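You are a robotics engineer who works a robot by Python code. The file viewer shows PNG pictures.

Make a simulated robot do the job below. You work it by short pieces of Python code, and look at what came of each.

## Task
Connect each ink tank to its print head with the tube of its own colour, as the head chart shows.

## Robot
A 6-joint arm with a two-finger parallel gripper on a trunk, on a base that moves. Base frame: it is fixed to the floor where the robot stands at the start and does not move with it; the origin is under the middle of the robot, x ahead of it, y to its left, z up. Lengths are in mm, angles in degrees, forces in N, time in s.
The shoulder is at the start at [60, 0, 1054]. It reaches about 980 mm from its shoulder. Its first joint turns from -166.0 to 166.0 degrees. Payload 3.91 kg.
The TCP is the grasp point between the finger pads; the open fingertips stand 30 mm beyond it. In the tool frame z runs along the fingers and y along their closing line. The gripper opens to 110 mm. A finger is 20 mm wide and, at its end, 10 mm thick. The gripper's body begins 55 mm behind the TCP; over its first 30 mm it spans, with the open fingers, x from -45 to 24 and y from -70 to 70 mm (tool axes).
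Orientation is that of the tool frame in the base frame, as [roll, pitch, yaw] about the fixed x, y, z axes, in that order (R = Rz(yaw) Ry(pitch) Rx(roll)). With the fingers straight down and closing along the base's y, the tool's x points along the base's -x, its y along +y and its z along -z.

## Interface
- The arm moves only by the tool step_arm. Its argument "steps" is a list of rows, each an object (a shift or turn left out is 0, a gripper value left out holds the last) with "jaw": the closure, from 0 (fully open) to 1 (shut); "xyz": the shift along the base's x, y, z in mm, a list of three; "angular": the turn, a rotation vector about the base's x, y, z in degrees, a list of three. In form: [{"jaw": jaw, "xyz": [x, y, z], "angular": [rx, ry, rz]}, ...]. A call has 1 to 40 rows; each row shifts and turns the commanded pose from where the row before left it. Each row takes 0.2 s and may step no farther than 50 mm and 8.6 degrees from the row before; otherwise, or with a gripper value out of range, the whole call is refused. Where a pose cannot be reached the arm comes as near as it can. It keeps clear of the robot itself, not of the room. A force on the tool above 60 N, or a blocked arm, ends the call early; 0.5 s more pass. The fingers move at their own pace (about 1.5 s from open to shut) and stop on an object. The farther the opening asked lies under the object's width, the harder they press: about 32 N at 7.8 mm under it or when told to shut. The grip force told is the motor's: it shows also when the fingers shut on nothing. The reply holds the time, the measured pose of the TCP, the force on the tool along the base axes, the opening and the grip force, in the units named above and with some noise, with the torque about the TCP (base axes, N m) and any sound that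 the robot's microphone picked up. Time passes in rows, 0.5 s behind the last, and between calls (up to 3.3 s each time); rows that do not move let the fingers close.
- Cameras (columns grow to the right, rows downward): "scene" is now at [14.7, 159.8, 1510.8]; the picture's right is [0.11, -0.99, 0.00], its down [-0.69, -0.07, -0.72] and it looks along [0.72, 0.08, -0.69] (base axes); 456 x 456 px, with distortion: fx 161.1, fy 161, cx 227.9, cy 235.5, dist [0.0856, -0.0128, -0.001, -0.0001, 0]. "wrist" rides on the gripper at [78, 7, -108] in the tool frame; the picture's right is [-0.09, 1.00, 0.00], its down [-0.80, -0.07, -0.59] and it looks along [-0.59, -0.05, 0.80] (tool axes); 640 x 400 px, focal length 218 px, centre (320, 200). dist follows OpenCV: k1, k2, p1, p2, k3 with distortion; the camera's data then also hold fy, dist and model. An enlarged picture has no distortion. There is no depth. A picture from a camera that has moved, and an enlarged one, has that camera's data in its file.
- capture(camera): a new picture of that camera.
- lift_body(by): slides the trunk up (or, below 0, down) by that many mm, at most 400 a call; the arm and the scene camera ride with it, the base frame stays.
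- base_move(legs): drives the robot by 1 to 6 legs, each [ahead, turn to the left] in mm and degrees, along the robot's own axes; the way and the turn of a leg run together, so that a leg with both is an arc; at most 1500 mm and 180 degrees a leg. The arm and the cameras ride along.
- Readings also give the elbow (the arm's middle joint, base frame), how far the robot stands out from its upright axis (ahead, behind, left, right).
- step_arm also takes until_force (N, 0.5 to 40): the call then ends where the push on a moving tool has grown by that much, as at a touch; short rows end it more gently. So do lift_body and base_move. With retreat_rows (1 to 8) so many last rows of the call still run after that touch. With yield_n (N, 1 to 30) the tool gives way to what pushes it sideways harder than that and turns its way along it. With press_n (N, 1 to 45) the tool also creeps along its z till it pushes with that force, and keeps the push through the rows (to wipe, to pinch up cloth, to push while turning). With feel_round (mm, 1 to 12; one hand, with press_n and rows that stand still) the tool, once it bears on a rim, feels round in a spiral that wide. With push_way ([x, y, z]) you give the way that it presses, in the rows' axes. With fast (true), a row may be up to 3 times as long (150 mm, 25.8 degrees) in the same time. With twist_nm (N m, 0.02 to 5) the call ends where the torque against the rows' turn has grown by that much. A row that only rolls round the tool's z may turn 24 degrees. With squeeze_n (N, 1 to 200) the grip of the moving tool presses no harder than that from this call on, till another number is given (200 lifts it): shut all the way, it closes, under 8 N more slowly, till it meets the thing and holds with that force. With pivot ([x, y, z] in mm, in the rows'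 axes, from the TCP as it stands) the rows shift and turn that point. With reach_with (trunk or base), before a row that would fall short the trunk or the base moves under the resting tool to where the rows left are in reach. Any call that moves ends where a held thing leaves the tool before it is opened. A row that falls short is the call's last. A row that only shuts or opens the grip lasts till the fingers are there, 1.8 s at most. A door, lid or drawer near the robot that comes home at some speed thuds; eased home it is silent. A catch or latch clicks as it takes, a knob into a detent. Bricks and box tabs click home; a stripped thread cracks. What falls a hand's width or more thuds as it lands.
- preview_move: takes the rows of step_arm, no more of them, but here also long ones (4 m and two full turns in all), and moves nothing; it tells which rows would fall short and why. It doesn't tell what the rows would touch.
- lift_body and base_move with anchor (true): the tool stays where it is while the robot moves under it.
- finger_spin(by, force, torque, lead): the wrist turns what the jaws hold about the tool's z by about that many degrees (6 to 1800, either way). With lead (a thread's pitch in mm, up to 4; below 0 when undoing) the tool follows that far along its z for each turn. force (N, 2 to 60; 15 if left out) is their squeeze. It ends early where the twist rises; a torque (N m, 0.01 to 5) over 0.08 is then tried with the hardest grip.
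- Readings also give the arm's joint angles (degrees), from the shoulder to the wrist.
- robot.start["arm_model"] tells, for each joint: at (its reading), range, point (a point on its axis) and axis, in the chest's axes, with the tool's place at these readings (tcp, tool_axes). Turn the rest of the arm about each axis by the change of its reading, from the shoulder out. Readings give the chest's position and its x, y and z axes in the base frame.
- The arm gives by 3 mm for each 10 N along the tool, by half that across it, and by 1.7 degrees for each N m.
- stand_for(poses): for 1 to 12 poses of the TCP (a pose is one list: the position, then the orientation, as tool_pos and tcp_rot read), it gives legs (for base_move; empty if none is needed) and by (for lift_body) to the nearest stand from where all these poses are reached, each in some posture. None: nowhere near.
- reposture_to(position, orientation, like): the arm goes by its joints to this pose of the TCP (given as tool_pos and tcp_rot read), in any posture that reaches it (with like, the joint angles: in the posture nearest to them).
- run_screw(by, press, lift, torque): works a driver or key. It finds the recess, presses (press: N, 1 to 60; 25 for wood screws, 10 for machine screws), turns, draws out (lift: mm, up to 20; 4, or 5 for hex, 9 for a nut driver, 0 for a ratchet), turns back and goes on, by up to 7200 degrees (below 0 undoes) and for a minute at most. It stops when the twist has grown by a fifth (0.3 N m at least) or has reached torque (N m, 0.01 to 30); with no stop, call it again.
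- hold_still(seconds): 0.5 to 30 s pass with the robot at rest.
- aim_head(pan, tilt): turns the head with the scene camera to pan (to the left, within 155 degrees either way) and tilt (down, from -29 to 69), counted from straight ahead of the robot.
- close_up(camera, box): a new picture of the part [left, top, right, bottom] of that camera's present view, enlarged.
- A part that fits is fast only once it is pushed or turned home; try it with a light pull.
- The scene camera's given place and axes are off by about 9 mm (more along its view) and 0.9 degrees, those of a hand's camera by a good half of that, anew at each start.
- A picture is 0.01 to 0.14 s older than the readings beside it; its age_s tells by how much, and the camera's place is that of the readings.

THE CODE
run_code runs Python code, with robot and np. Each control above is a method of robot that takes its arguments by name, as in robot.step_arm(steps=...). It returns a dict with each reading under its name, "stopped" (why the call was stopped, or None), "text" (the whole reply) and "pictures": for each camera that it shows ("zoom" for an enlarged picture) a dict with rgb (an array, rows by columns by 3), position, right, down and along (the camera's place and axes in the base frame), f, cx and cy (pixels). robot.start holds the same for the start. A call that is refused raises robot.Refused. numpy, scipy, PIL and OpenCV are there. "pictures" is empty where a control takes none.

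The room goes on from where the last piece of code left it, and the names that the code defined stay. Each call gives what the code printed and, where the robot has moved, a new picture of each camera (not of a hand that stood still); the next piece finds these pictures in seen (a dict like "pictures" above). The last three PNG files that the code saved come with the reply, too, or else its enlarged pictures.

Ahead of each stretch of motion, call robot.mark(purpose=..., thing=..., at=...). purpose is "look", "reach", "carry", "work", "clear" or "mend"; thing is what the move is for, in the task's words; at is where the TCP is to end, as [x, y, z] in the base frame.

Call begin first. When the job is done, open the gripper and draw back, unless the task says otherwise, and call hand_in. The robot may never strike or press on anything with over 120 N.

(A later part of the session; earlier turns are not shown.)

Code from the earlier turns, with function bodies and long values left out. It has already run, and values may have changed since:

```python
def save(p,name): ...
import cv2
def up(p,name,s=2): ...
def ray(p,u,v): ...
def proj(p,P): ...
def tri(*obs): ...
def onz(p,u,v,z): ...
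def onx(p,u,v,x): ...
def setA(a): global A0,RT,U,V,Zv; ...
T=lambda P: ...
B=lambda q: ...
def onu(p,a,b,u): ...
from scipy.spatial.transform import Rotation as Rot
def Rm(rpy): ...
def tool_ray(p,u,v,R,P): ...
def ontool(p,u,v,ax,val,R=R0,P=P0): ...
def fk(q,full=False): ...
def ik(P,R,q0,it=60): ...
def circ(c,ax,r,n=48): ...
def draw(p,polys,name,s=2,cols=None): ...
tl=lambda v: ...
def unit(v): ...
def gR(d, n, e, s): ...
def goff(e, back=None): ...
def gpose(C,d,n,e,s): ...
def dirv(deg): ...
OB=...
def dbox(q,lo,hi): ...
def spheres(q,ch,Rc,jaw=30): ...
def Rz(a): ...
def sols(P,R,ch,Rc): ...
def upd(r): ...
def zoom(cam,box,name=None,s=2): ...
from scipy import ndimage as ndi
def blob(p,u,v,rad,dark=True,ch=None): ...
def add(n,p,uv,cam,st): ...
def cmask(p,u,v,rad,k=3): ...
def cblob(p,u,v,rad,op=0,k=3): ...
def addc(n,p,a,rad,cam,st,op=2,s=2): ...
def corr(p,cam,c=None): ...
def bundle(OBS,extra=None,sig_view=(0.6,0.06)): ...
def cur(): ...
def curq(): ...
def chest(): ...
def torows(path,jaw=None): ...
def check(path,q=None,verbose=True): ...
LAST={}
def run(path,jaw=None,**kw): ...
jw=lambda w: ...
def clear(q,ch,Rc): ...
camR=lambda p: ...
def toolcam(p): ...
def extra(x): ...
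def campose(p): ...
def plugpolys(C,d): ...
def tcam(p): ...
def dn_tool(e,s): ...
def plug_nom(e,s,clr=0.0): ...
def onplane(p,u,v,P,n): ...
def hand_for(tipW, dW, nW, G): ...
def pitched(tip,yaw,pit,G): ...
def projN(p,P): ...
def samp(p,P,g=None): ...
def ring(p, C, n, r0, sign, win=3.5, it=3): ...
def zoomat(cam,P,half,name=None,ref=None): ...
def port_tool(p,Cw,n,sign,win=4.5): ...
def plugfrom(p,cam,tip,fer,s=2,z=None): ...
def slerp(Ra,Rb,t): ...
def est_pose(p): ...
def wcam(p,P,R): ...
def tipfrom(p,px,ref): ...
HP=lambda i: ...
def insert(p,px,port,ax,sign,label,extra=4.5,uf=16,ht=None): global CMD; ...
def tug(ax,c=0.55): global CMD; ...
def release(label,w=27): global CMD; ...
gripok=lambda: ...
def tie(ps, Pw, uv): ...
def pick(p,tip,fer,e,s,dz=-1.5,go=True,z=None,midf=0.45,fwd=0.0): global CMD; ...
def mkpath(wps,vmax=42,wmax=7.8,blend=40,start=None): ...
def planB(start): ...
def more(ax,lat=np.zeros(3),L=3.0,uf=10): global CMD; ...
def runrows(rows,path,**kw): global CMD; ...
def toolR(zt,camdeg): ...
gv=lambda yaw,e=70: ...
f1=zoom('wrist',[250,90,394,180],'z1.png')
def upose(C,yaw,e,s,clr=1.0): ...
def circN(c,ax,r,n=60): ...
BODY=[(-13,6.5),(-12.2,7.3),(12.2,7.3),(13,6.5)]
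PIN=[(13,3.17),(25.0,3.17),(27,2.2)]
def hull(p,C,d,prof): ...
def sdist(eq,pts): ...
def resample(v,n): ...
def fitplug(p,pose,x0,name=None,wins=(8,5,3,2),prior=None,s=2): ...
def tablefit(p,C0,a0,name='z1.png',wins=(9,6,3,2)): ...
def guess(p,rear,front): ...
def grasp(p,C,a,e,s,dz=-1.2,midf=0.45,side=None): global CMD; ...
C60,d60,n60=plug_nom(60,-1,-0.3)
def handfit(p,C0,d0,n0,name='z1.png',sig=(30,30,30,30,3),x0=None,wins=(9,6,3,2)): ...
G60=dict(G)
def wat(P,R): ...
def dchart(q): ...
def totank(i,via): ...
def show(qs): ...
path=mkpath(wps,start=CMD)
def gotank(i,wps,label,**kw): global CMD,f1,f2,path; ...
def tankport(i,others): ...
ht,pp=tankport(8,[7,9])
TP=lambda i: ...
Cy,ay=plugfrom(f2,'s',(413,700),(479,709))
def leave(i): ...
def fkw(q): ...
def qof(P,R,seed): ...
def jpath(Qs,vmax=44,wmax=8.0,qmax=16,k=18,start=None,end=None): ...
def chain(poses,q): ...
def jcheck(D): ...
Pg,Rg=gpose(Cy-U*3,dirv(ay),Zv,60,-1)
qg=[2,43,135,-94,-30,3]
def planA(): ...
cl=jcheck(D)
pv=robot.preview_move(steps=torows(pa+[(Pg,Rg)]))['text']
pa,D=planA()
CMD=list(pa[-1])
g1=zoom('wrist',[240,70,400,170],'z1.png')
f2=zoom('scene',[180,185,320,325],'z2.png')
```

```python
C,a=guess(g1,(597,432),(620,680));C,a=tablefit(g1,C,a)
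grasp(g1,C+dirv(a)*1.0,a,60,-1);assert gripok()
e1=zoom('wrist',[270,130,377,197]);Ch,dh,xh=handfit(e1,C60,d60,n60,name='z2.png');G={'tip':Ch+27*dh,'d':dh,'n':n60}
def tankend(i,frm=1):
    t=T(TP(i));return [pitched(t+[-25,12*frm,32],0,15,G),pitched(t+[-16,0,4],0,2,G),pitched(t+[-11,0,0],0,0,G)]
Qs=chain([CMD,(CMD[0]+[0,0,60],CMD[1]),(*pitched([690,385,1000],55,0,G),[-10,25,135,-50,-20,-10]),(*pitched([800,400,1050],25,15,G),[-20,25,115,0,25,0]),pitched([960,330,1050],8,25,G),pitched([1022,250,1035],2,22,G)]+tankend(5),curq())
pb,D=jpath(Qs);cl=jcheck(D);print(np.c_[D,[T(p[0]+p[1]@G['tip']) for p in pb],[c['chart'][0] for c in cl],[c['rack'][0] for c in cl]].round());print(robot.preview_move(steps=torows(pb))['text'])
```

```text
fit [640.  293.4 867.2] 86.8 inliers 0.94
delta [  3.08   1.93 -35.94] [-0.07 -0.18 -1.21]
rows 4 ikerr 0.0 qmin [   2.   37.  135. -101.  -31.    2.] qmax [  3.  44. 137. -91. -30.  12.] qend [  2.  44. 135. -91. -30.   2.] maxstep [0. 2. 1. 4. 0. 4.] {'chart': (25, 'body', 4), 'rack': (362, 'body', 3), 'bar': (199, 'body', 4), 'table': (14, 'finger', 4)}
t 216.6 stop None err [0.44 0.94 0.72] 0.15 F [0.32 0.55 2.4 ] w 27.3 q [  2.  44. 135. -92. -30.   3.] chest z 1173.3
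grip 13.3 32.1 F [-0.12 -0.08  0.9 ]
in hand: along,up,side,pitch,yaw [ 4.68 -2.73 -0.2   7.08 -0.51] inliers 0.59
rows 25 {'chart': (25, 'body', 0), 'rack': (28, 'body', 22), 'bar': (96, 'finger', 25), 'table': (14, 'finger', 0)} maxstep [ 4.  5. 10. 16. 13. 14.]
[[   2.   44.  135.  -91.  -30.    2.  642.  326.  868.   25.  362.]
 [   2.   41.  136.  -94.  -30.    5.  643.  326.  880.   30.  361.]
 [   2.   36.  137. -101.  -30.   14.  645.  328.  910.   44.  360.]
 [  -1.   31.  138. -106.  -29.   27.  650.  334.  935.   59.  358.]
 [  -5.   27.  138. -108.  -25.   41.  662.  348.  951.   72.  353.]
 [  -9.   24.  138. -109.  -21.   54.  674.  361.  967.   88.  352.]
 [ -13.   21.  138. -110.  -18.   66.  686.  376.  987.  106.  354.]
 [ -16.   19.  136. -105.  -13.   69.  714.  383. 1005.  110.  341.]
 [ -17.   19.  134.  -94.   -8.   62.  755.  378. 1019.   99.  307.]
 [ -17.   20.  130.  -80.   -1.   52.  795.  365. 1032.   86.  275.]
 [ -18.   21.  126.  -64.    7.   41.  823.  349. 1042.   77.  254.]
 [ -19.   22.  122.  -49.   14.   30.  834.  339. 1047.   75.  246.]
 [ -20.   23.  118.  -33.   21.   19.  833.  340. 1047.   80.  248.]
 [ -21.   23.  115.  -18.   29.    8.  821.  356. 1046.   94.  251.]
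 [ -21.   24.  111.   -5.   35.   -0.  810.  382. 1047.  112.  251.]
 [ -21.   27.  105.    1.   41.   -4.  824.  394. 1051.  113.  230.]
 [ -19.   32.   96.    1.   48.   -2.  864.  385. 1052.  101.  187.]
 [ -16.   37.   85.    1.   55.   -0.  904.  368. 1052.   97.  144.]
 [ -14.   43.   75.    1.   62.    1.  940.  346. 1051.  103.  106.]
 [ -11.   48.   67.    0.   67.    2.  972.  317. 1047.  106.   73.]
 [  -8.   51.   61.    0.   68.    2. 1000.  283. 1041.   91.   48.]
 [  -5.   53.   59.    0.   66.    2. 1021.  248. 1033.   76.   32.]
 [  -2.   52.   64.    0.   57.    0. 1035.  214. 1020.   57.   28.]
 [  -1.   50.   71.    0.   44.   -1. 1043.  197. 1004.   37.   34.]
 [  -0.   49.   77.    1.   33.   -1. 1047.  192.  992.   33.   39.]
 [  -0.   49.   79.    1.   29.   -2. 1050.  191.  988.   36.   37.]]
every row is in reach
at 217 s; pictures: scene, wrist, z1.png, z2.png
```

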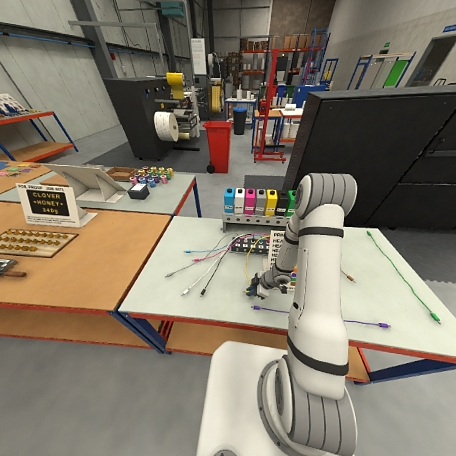

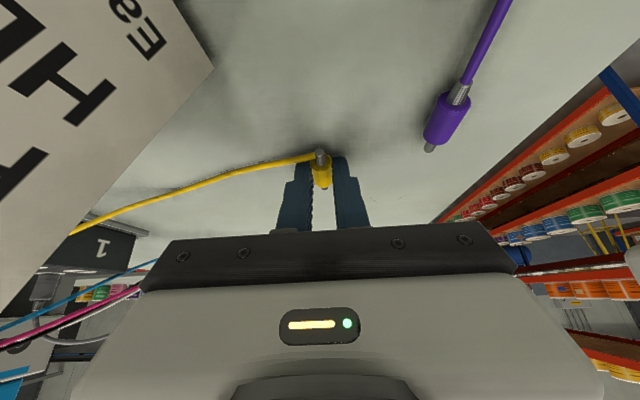

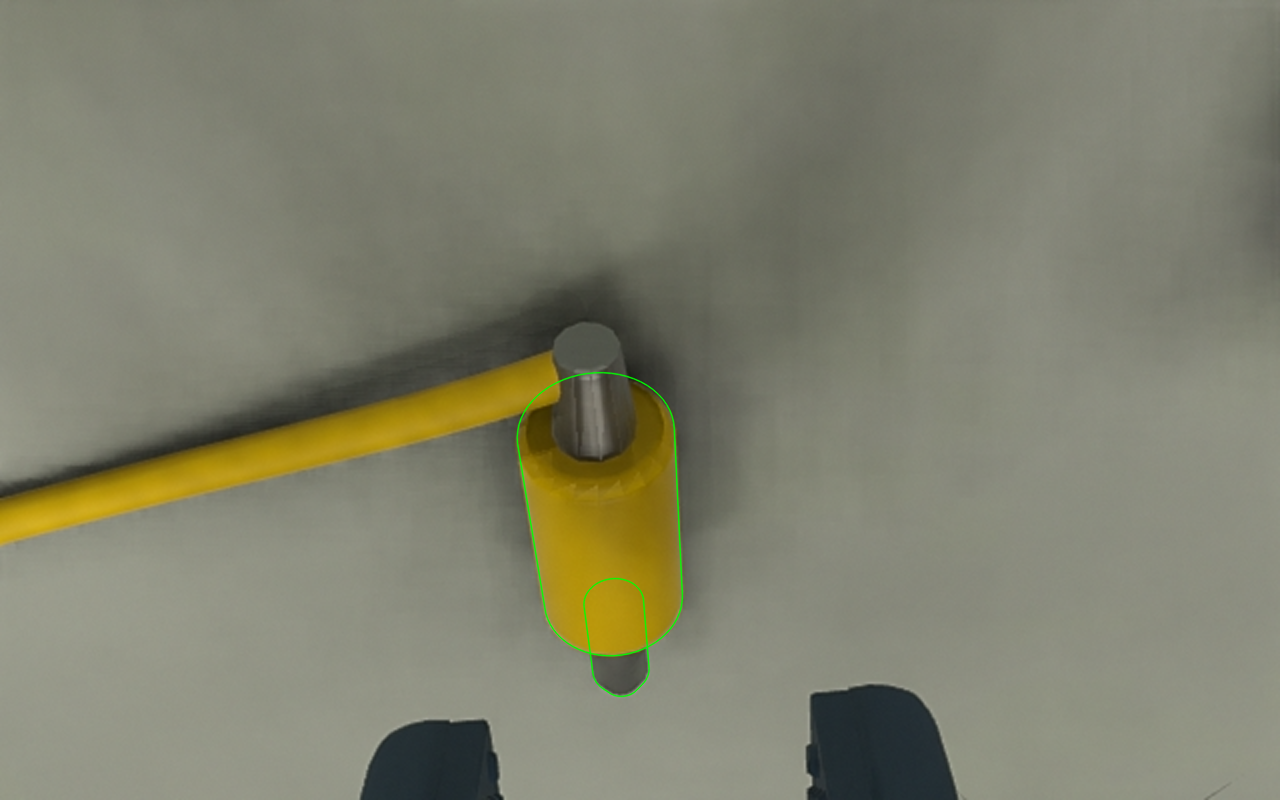

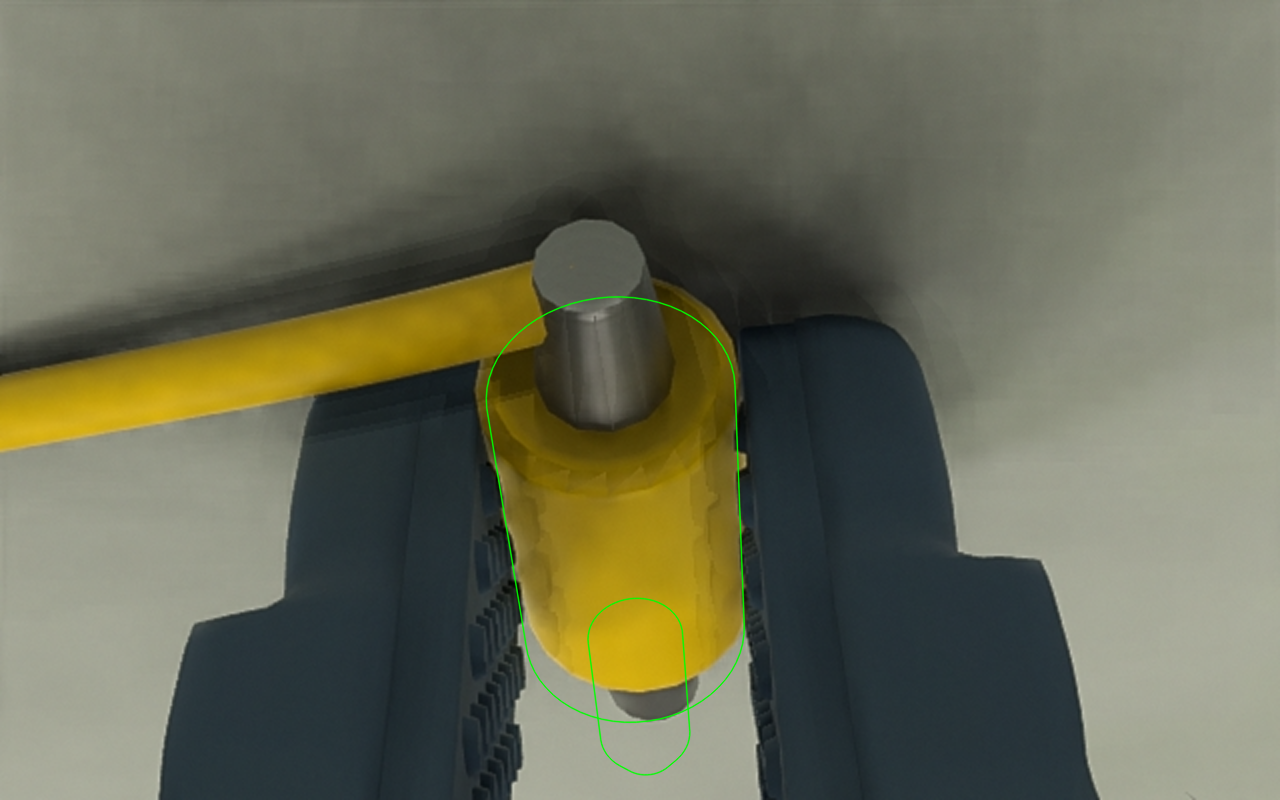

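```python
def handfit(p,C0,d0,n0,name='z1.png',sig=(30,30,1.0,6,2),starts=(-4,-2,0,2),pitches=(0,)):
    y0=np.cross(n0,d0);pc=tcam(p)
    def pose(x):
        d=unit(d0+n0*np.tan(np.radians(x[3]))+y0*np.tan(np.radians(x[4])));return C0+d0*x[0]+n0*x[1]+y0*x[2],d
    lab=cv2.GaussianBlur(cv2.cvtColor(p['rgb'],cv2.COLOR_RGB2LAB).astype(np.float32),(0,0),0.8)
    get=lambda uv:np.stack([ndi.map_coordinates(lab[...,c],[uv[...,1]-.5,uv[...,0]-.5],order=1,mode='nearest') for c in range(3)],-1)
    def score(x):
        C,d=pose(x);vb,eb=hull(pc,C,d,BODY);pt,nr=resample(vb,120);p2,n2=resample(hull(pc,C,d,PIN)[0],80);k=sdist(eb,p2)>2
        f=lambda pt,nr:np.minimum(np.linalg.norm(get(pt+nr*1.5)-get(pt-nr*1.5),axis=1),20).mean()
        return f(pt,nr)+(0.5*f(p2[k],n2[k]) if k.sum()>3 else 0)
    res=[]
    for a in starts:
        for pi in pitches:
            x,inl=fitplug(pc,pose,[a,-0.5,0.2,pi,0],None,(7,4,2),prior=lambda x:x/np.array(sig));res.append((score(x),inl,x))
    sc,inl,x=max(res,key=lambda r:r[0]);x,inl=fitplug(pc,pose,x,name,(2,),prior=lambda x:x/np.array(sig));C,d=pose(x);print('in hand: along,up,side,pitch,yaw',x,'inliers',round(inl,2),'score',round(sc,1));return C,d,x
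Ch,dh,xh=handfit(e1,C60,d60,n60,name='z2.png');G={'tip':Ch+27*dh,'d':dh,'n':n60}
Qs=chain([CMD,(CMD[0]+[0,0,55],CMD[1]),(*pitched([675,365,975],68,0,G),[-10,25,135,-90,-20,20]),(*pitched([880,370,1050],22,15,G),[-20,25,115,0,25,0]),pitched([975,315,1048],8,22,G),pitched([1022,250,1035],2,20,G)]+tankend(5),curq())
pb,D=jpath(Qs);cl=jcheck(D);print(np.c_[D,[T(p[0]+p[1]@G['tip']) for p in pb],[c['chart'][0] for c in cl],[c['rack'][0] for c in cl]].round());print(robot.preview_move(steps=torows(pb))['text'])
```

```text
in hand: along,up,side,pitch,yaw [-1.62 -0.79  0.14  0.01  0.83] inliers 0.8 score 24.8
rows 22 {'chart': (18, 'body', 10), 'rack': (34, 'finger', 22), 'bar': (94, 'finger', 22), 'table': (14, 'finger', 0)} maxstep [ 4.  5. 10. 13. 12.  8.]
[[   2.   44.  135.  -91.  -30.    2.  641.  320.  866.   25.  362.]
 [   2.   42.  136.  -94.  -30.    5.  642.  320.  877.   29.  361.]
 [   2.   37.  137.  -99.  -30.   13.  644.  322.  907.   43.  360.]
 [  -1.   31.  138. -100.  -30.   21.  653.  333.  935.   59.  357.]
 [  -4.   28.  139.  -95.  -28.   28.  666.  350.  956.   74.  353.]
 [  -7.   25.  139.  -89.  -25.   31.  687.  359.  971.   79.  344.]
 [  -8.   25.  136.  -81.  -20.   29.  726.  354.  980.   65.  320.]
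 [  -9.   25.  132.  -72.  -14.   25.  769.  341.  987.   46.  284.]
 [ -10.   26.  128.  -62.   -8.   21.  808.  327.  996.   31.  250.]
 [ -11.   27.  124.  -51.   -1.   16.  842.  314. 1007.   20.  222.]
 [ -12.   28.  119.  -39.    7.   11.  865.  307. 1017.   18.  203.]
 [ -14.   28.  113.  -26.   15.    5.  878.  310. 1026.   26.  193.]
 [ -15.   29.  108.  -14.   23.   -0.  882.  328. 1035.   43.  191.]
 [ -16.   30.  103.   -3.   31.   -5.  885.  352. 1044.   65.  181.]
 [ -15.   33.   95.    1.   38.   -4.  908.  358. 1050.   78.  154.]
 [ -13.   38.   86.    0.   45.   -0.  943.  339. 1049.   87.  115.]
 [ -11.   43.   77.   -1.   51.    3.  976.  312. 1047.   83.   82.]
 [  -8.   46.   72.   -1.   53.    4. 1002.  280. 1041.   68.   57.]
 [  -5.   48.   70.   -1.   51.    4. 1022.  244. 1032.   53.   41.]
 [  -2.   49.   72.   -1.   44.    3. 1035.  213. 1019.   37.   37.]
 [  -1.   48.   78.   -1.   31.    2. 1043.  196. 1003.   30.   37.]
 [  -1.   48.   83.   -1.   21.    2. 1048.  192.  992.   37.   35.]
 [  -0.   48.   84.   -1.   17.    2. 1050.  191.  988.   41.   34.]]
every row is in reach
at 217 s; pictures: scene, wrist, z2.png
```

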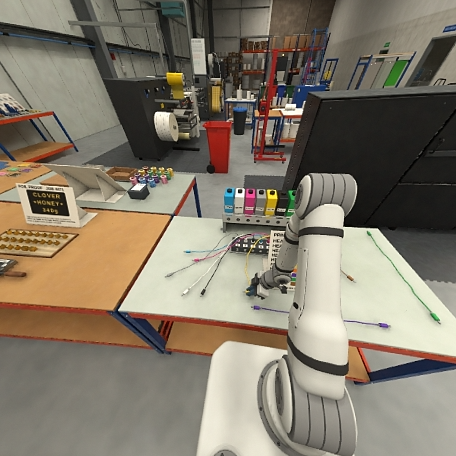

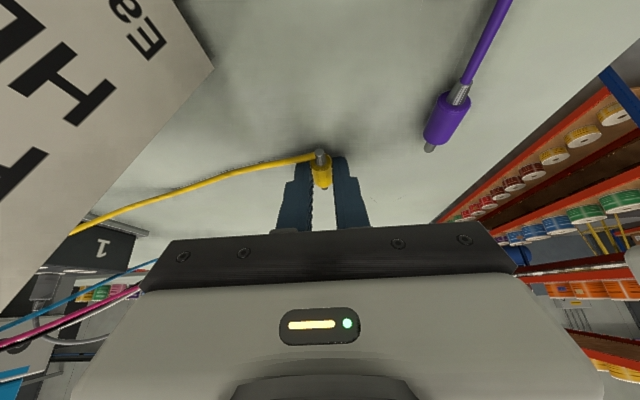

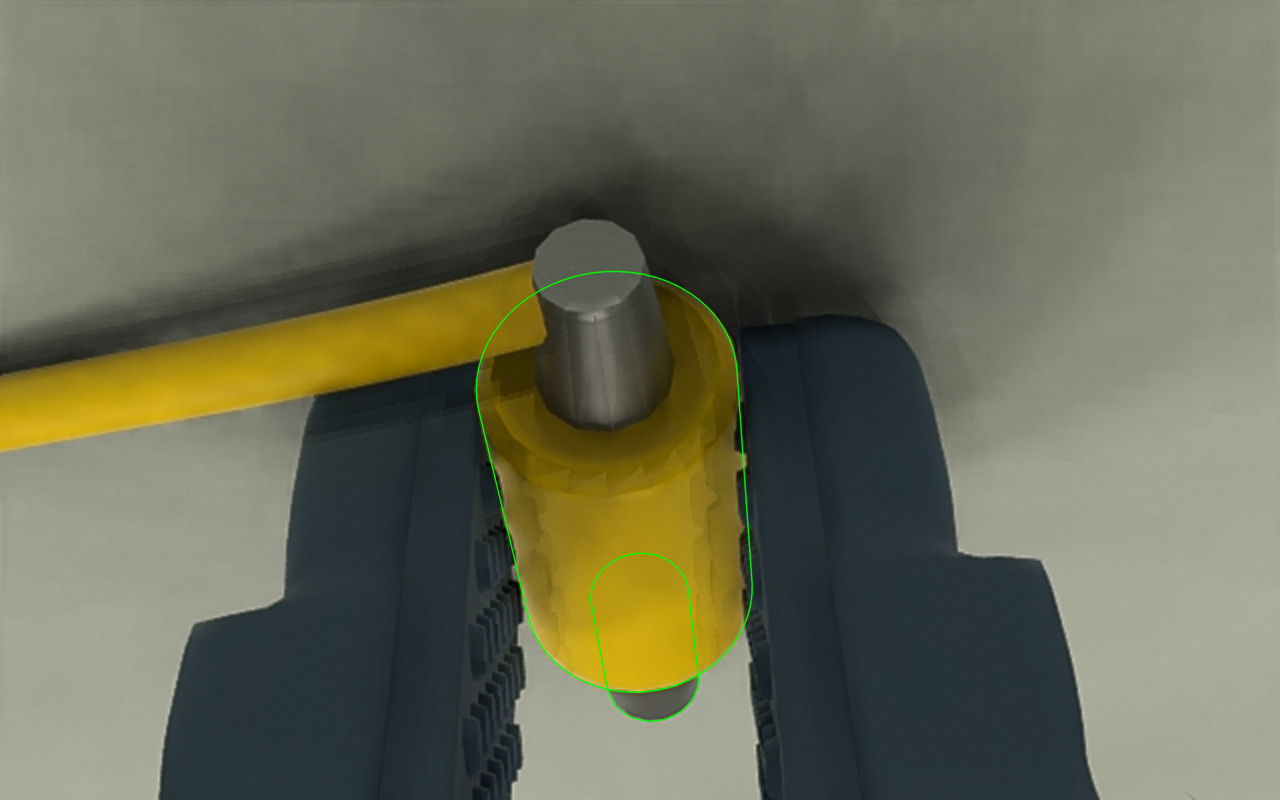

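```python
def gotank(i,poses,label):
    global CMD,path,f1,f2
    path,D=jpath(chain([CMD]+poses,curq()));cl=jcheck(D);path[0]=tuple(CMD)
    assert min(c['chart'][0] for c in cl[1:])>20 and min(c['rack'][0] for c in cl)>15 and 'every row' in robot.preview_move(steps=torows(path)[:40])['text']
    robot.mark(purpose='carry',thing=label,at=hand_for(TP(i)+U*14,U,Zv,G)[0].tolist())
    r=run(path);CMD=list(path[-1]);f2=zoom('scene',[160,185,300,325],'z2.png')
def measure_tank(i,others):
    global G,ht,pp,xh
    ht,pp=tankport(i,others);e1=zoom('wrist',[270,138,377,205]);Ch,dh,xh=handfit(e1,C60,d60,n60,name='z1.png');G={'tip':Ch+27*dh,'d':dh,'n':n60}
    Rt=est_pose(pp)[1];print('shift',T(Rt@(ht-G['tip'])),'axis',T(Rt@dh))
gotank(5,[(CMD[0]+[0,0,55],CMD[1]),(*pitched([685,405,980],64,0,G),[-10,25,135,-90,-20,20]),(*pitched([870,410,1050],22,15,G),[-20,25,115,0,25,0]),pitched([975,330,1048],8,22,G),pitched([1022,255,1035],2,20,G)]+tankend(5),'yellow tube to the yellow tank')
measure_tank(5,[4,5,6])
```

```text
rows 22 {'chart': (25, 'body', 0), 'rack': (34, 'finger', 22), 'bar': (94, 'finger', 22), 'table': (14, 'finger', 0)} maxstep [ 6.  5.  9. 13. 12.  8.]
t 222.3 stop None err [ 0.12  0.17 -0.08] 0.26 F [ 0.1  -0.53 -0.7 ] w 13.2 q [-0. 48. 84. -2. 18.  2.] chest z 1173.2
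4 [1060.4   188.73  988.87] r 11.4 share 1.0 0.03
5 [1060.93  188.68  988.69] r 11.36 share 0.35 0.06
6 [1060.36  188.76  988.96] r 11.4 share 1.0 0.03
in hand: along,up,side,pitch,yaw [-1.76 -0.92  0.17  0.26 -0.12] inliers 0.83 score 23.4
shift [10.8  -1.34 -0.17] axis [ 1.   -0.02  0.  ]
at 222 s; pictures: scene, wrist, z2.png, z1.png
```

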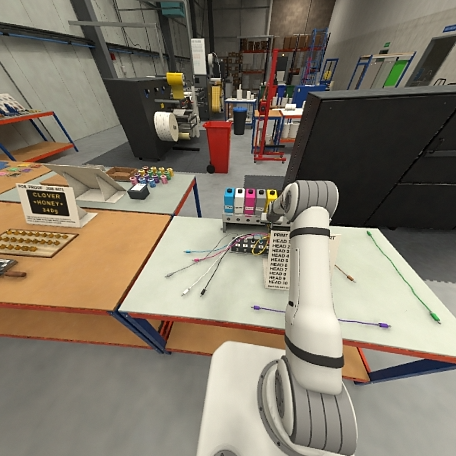

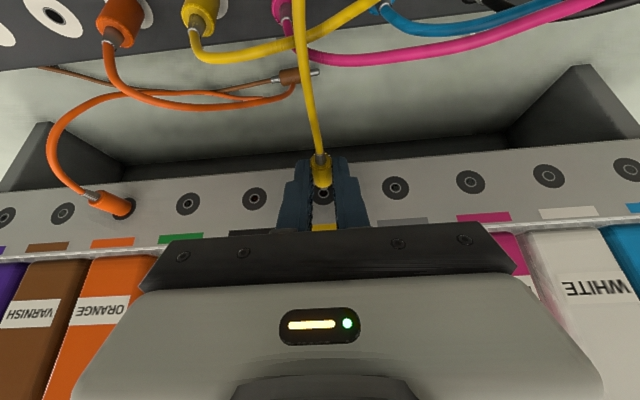

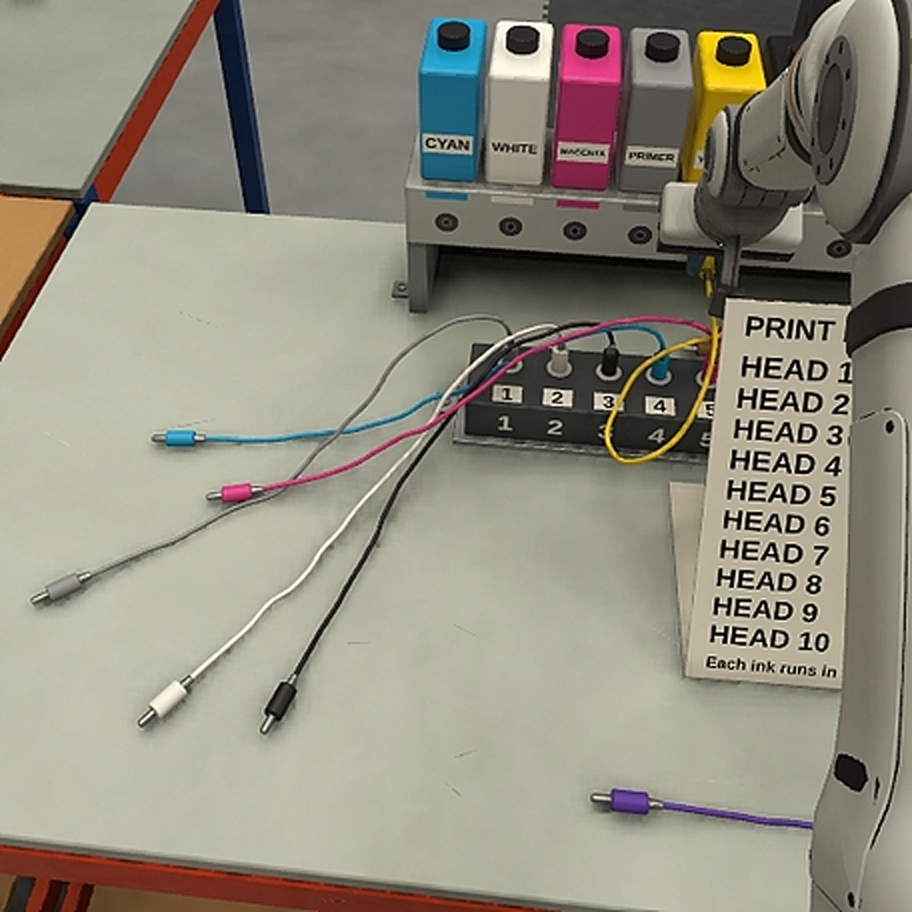

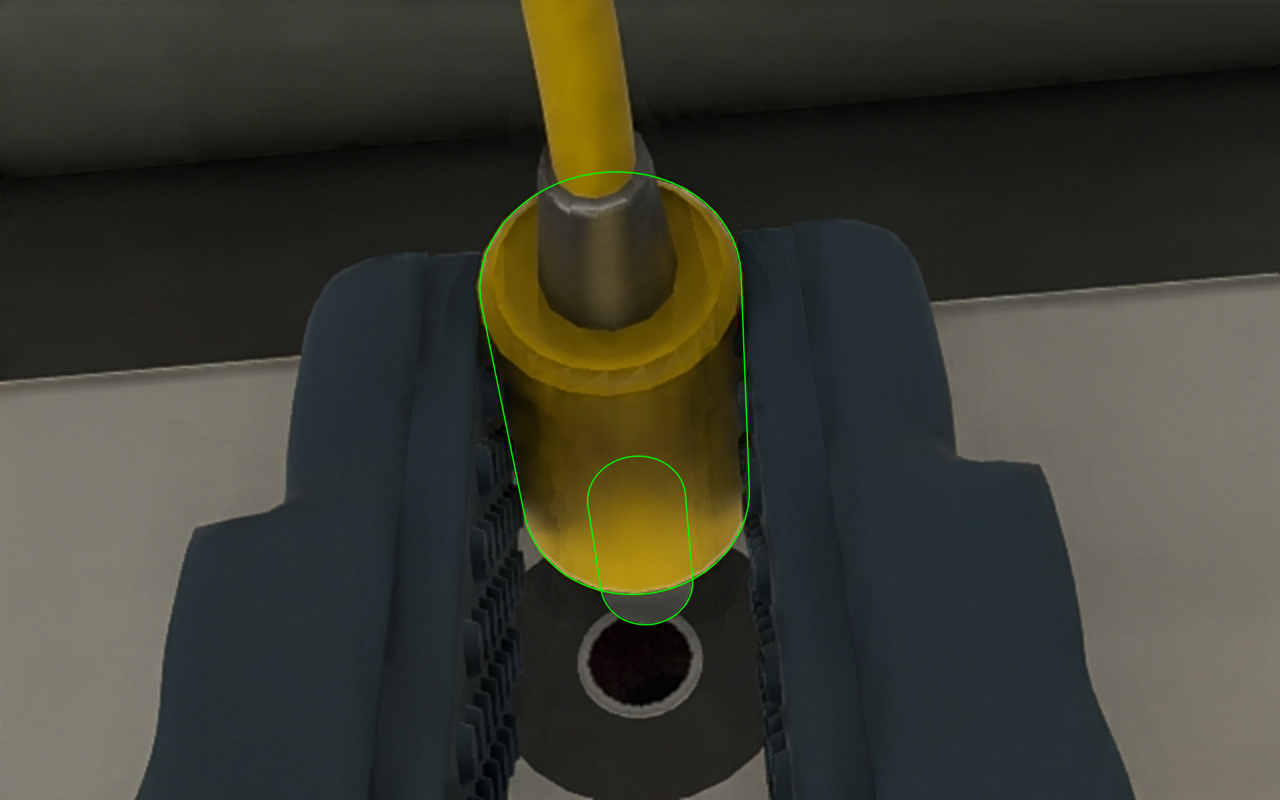

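```python
def seat(i,label):
    ok=insert(pp,None,TP(i),U,-1,label,extra=4.5,uf=18,ht=ht)
    if ok is False and not LAST['r']['stopped']: ok=more(U,L=2.5,uf=8)
    if ok:tug(U,0.42)
    return ok
ok=seat(5,'push yellow plug into the yellow tank port')
k2=zoom('scene',[180,245,215,280],'z2.png')
```

```text
lateral [ 0.   -1.34 -0.17] gap 10.8 axis [ 1.   -0.02  0.  ]
stop None ['heard: snap'] F [-12.33   1.08   3.  ] tq [-0.03, 0.22, 0.03]
tug 6.4 F [ 1.98 -0.3   1.8 ] []
at 226 s; pictures: scene, wrist, z2.png
```

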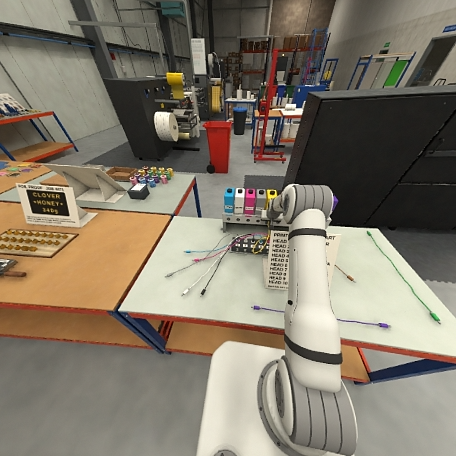

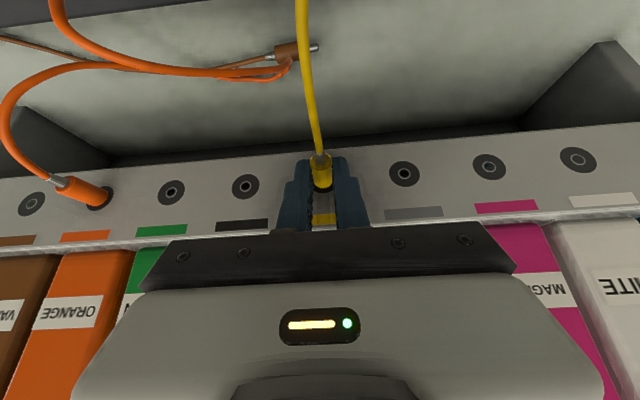

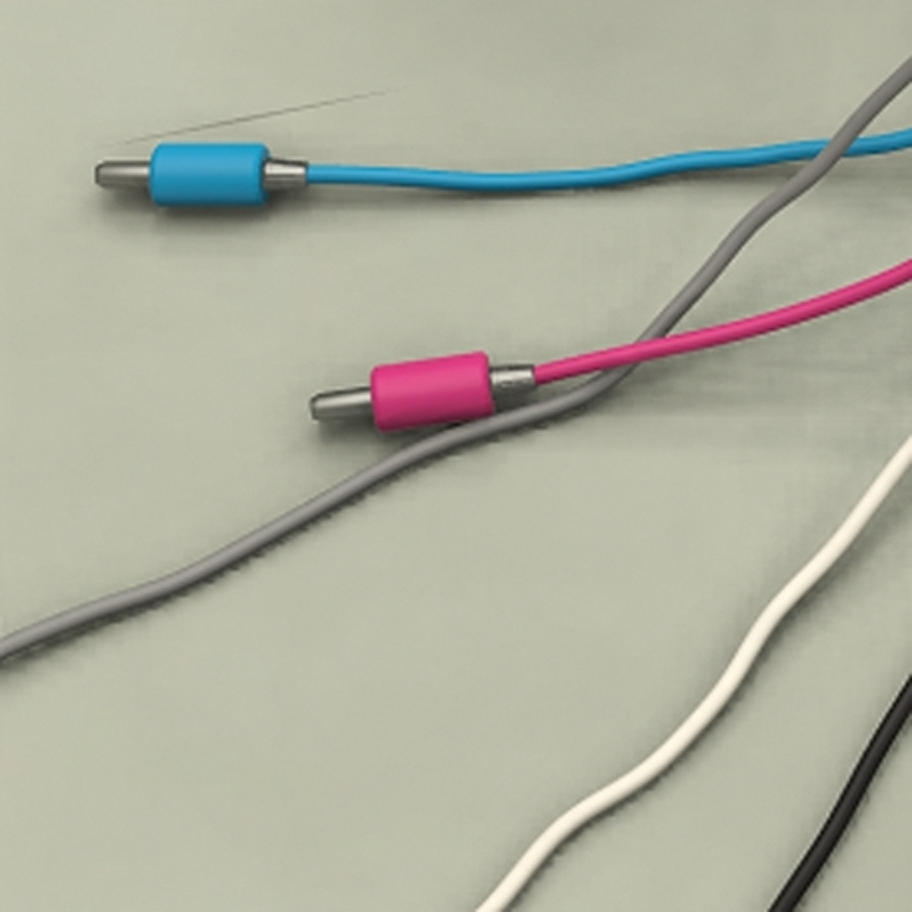

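```python
Cm,am=plugfrom(k2,'s',(311,408),(536,374))
Pg,Rg=gpose(Cm,dirv(am),Zv,60,-1)
def toplug(i,vias,Pg,Rg,label,rel,w=27,seed=None,go=True,h=35):
    global CMD,g1,f2
    def plan():
        return jpath(chain([CMD]+leave(i)+vias+[(Pg+[0,0,h+45],Rg)+((seed,) if seed is not None else ()),(Pg+[0,0,h],Rg)],curq()))
    pa,D=plan();cl=jcheck(D);print('q end',D[-1].round(),'at grasp',qof(Pg,Rg,D[-1]).round())
    assert min(c['chart'][0] for c in cl)>20 and 'every row' in robot.preview_move(steps=torows(pa+[(Pg,Rg)])[:40])['text']
    if not go:print(np.c_[D,[T(p[0]) for p in pa]].round());return
    release(rel,w);pa,D=plan();pa[0]=tuple(CMD);robot.mark(purpose='reach',thing=label,at=Pg.tolist());r=run(pa);CMD=list(pa[-1])
    g1=zoom('wrist',[240,70,400,170],'z1.png');f2=zoom('scene',[150,190,290,330],'z2.png')
toplug(5,[pitched([950,430,1110],45,22,G60),pitched([830,590,1020],95,8,G60)],Pg,Rg,'magenta tube, tank end','yellow plug in its tank port',w=32)
```

```text
plug [806.38 597.3  867.2 ] dir 107.2 len 50.2
rows 20 {'chart': (41, 'cam', 2), 'rack': (11, 'finger', 0), 'bar': (76, 'cam', 20), 'table': (50, 'finger', 20)} maxstep [ 3.  4.  6.  6. 13. 11.]
q end [ -28.   57.   82.   45.   44. -113.] at grasp [ -28.   61.   81.   47.   43. -116.]
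t 230.9 stop None err [0.85 1.33 1.19] 0.31 F [-0.04  0.31  1.3 ] w 31.4 q [ -28.   57.   82.   44.   44. -112.] chest z 1172.8
at 231 s; pictures: scene, wrist, z1.png, z2.png
```

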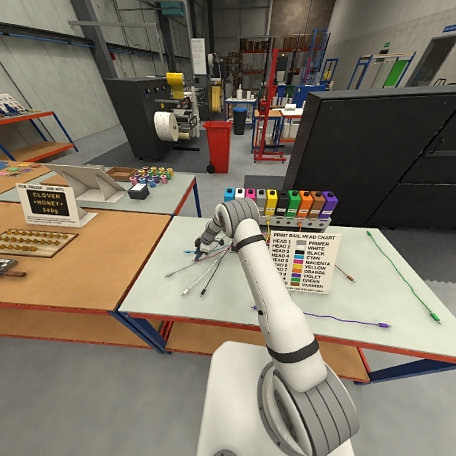

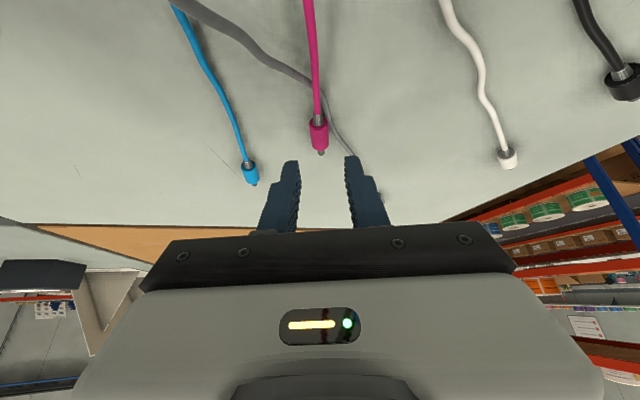

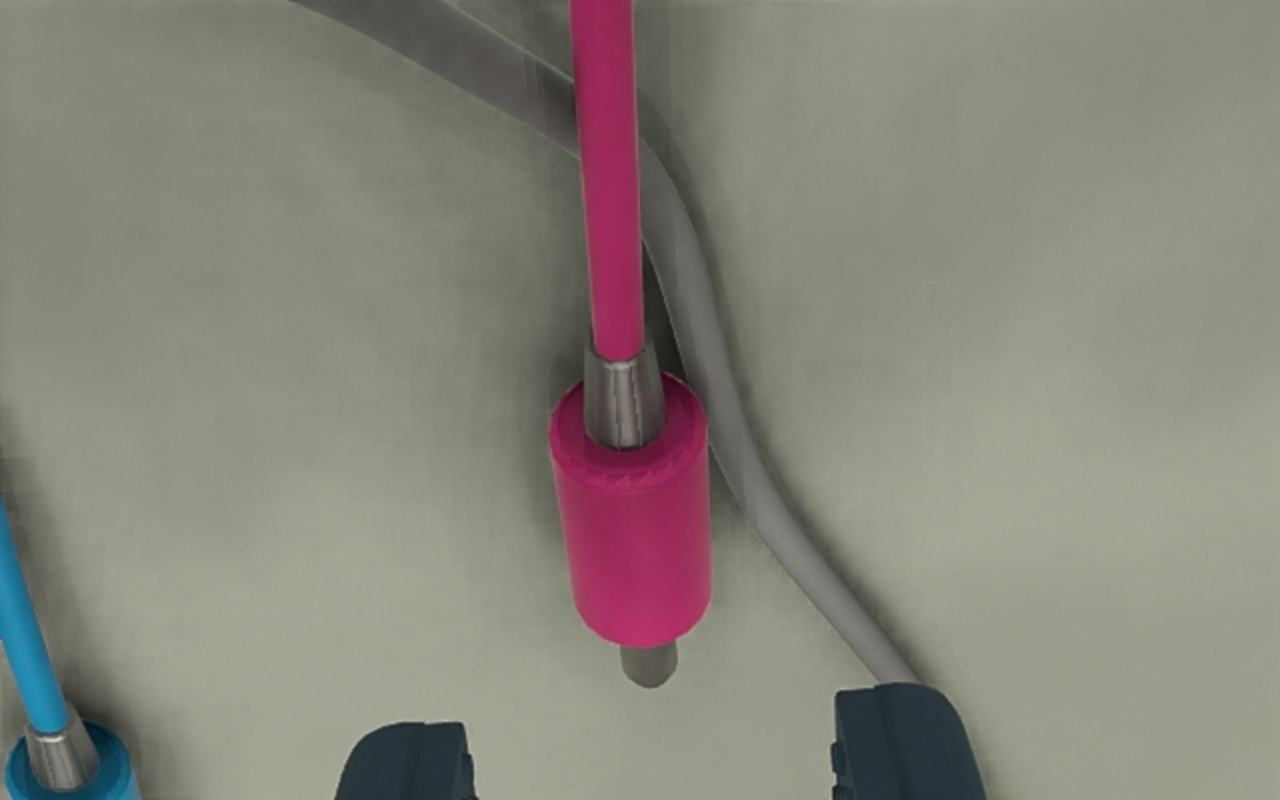

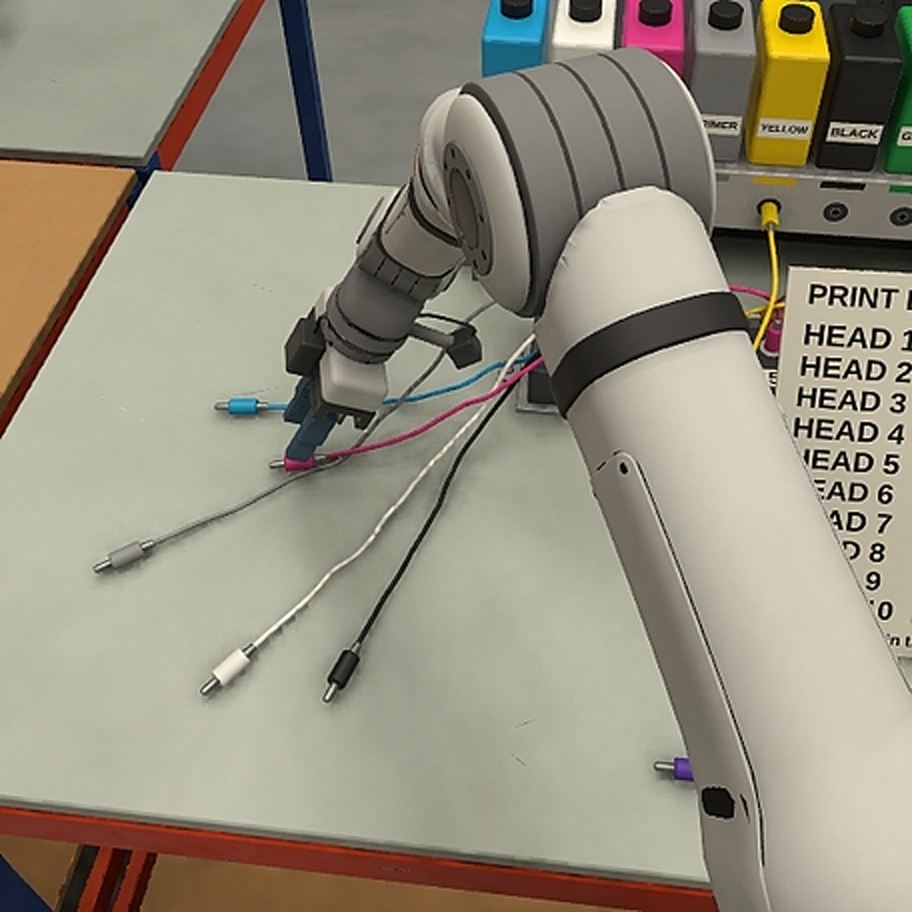

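```python
C,a=guess(g1,(627,423),(650,672));C,a=tablefit(g1,C,a)
P,R=est_pose(g1);Pg,Rg=gpose(C,dirv(a),Zv,60,-1);sd=dirv(a-90)
path=mkpath([(Pg+[0,0,18]+dirv(a)*4-sd*1,Rg),(Pg+[0,0,4.6]+dirv(a)*4,Rg),(Pg+[0,0,4.6]+dirv(a)*4+sd*24,Rg,9)],vmax=16,blend=6,start=(P,R));check(path)
r=run(path);CMD=list(path[-1])
g1=zoom('wrist',[245,120,405,220],'z2.png')
```

```text
fit [806.53 598.88 867.2 ] 106.3 inliers 0.91
rows 6 ikerr 0.0 qmin [ -29.   57.   75.   44.   42. -114.] qmax [ -28.   63.   82.   47.   45. -111.] qend [ -28.   63.   75.   44.   45. -111.] maxstep [0. 1. 2. 1. 1. 1.] {'chart': (207, 'fore', 6), 'rack': (163, 'wrist', 6), 'bar': (55, 'cam', 6), 'table': (20, 'finger', 3)}
t 232.4 stop None err [ 0.25  0.44 -0.88] 0.5 F [ 0.51 -0.    0.4 ] w 31.4 q [ -28.   63.   75.   44.   45. -112.] chest z 1172.7
at 232 s; pictures: scene, wrist, z1.png, z2.png
```

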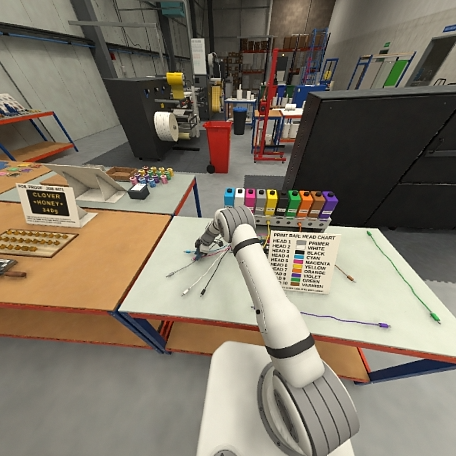

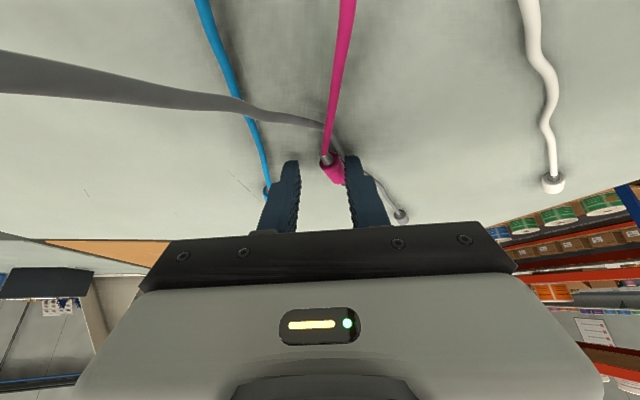

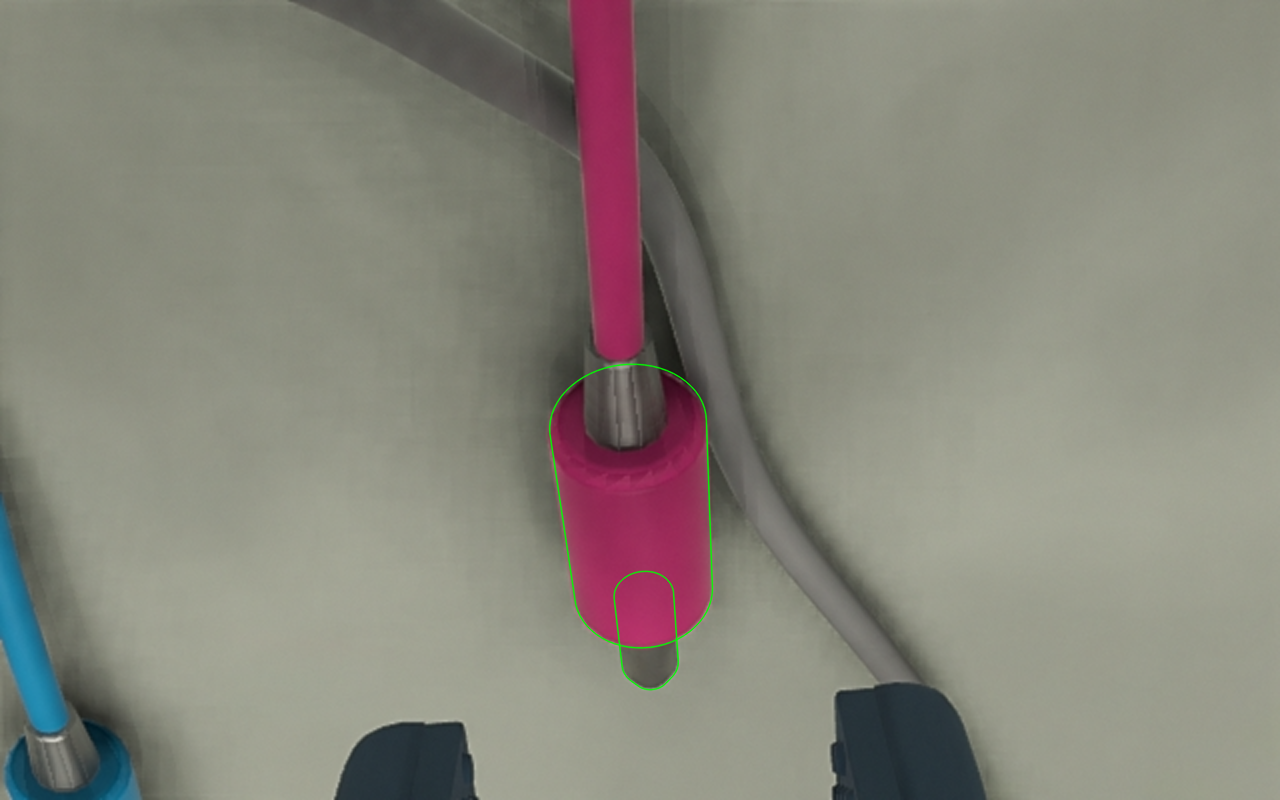

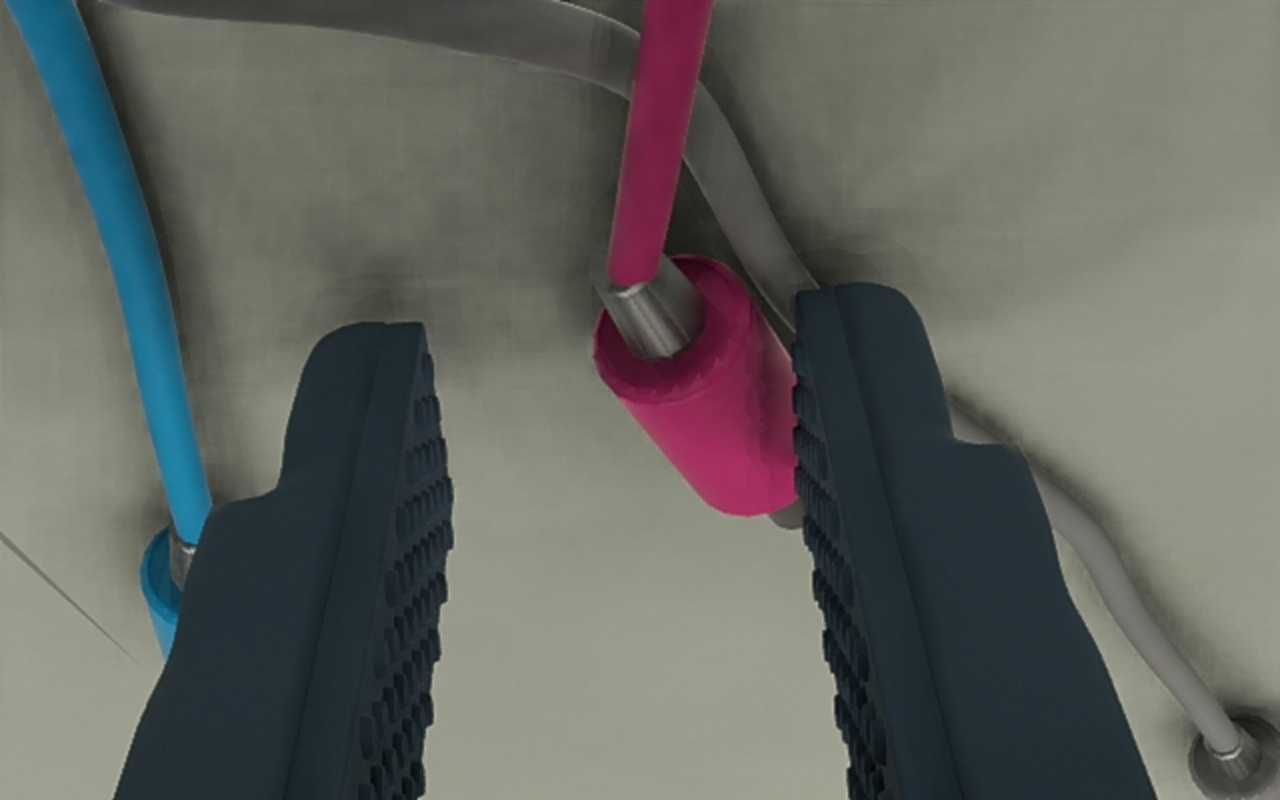

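```python
import inspect
g1=zoom('wrist',[245,120,405,220],'z1.png')
f2=zoom('scene',[150,190,290,330],'z2.png')
w0=robot.capture(camera='wrist')['pictures']['wrist'];up(w0,'z3.png',2)
```

```text
at 232 s; pictures: z1.png, z2.png, z3.png
```

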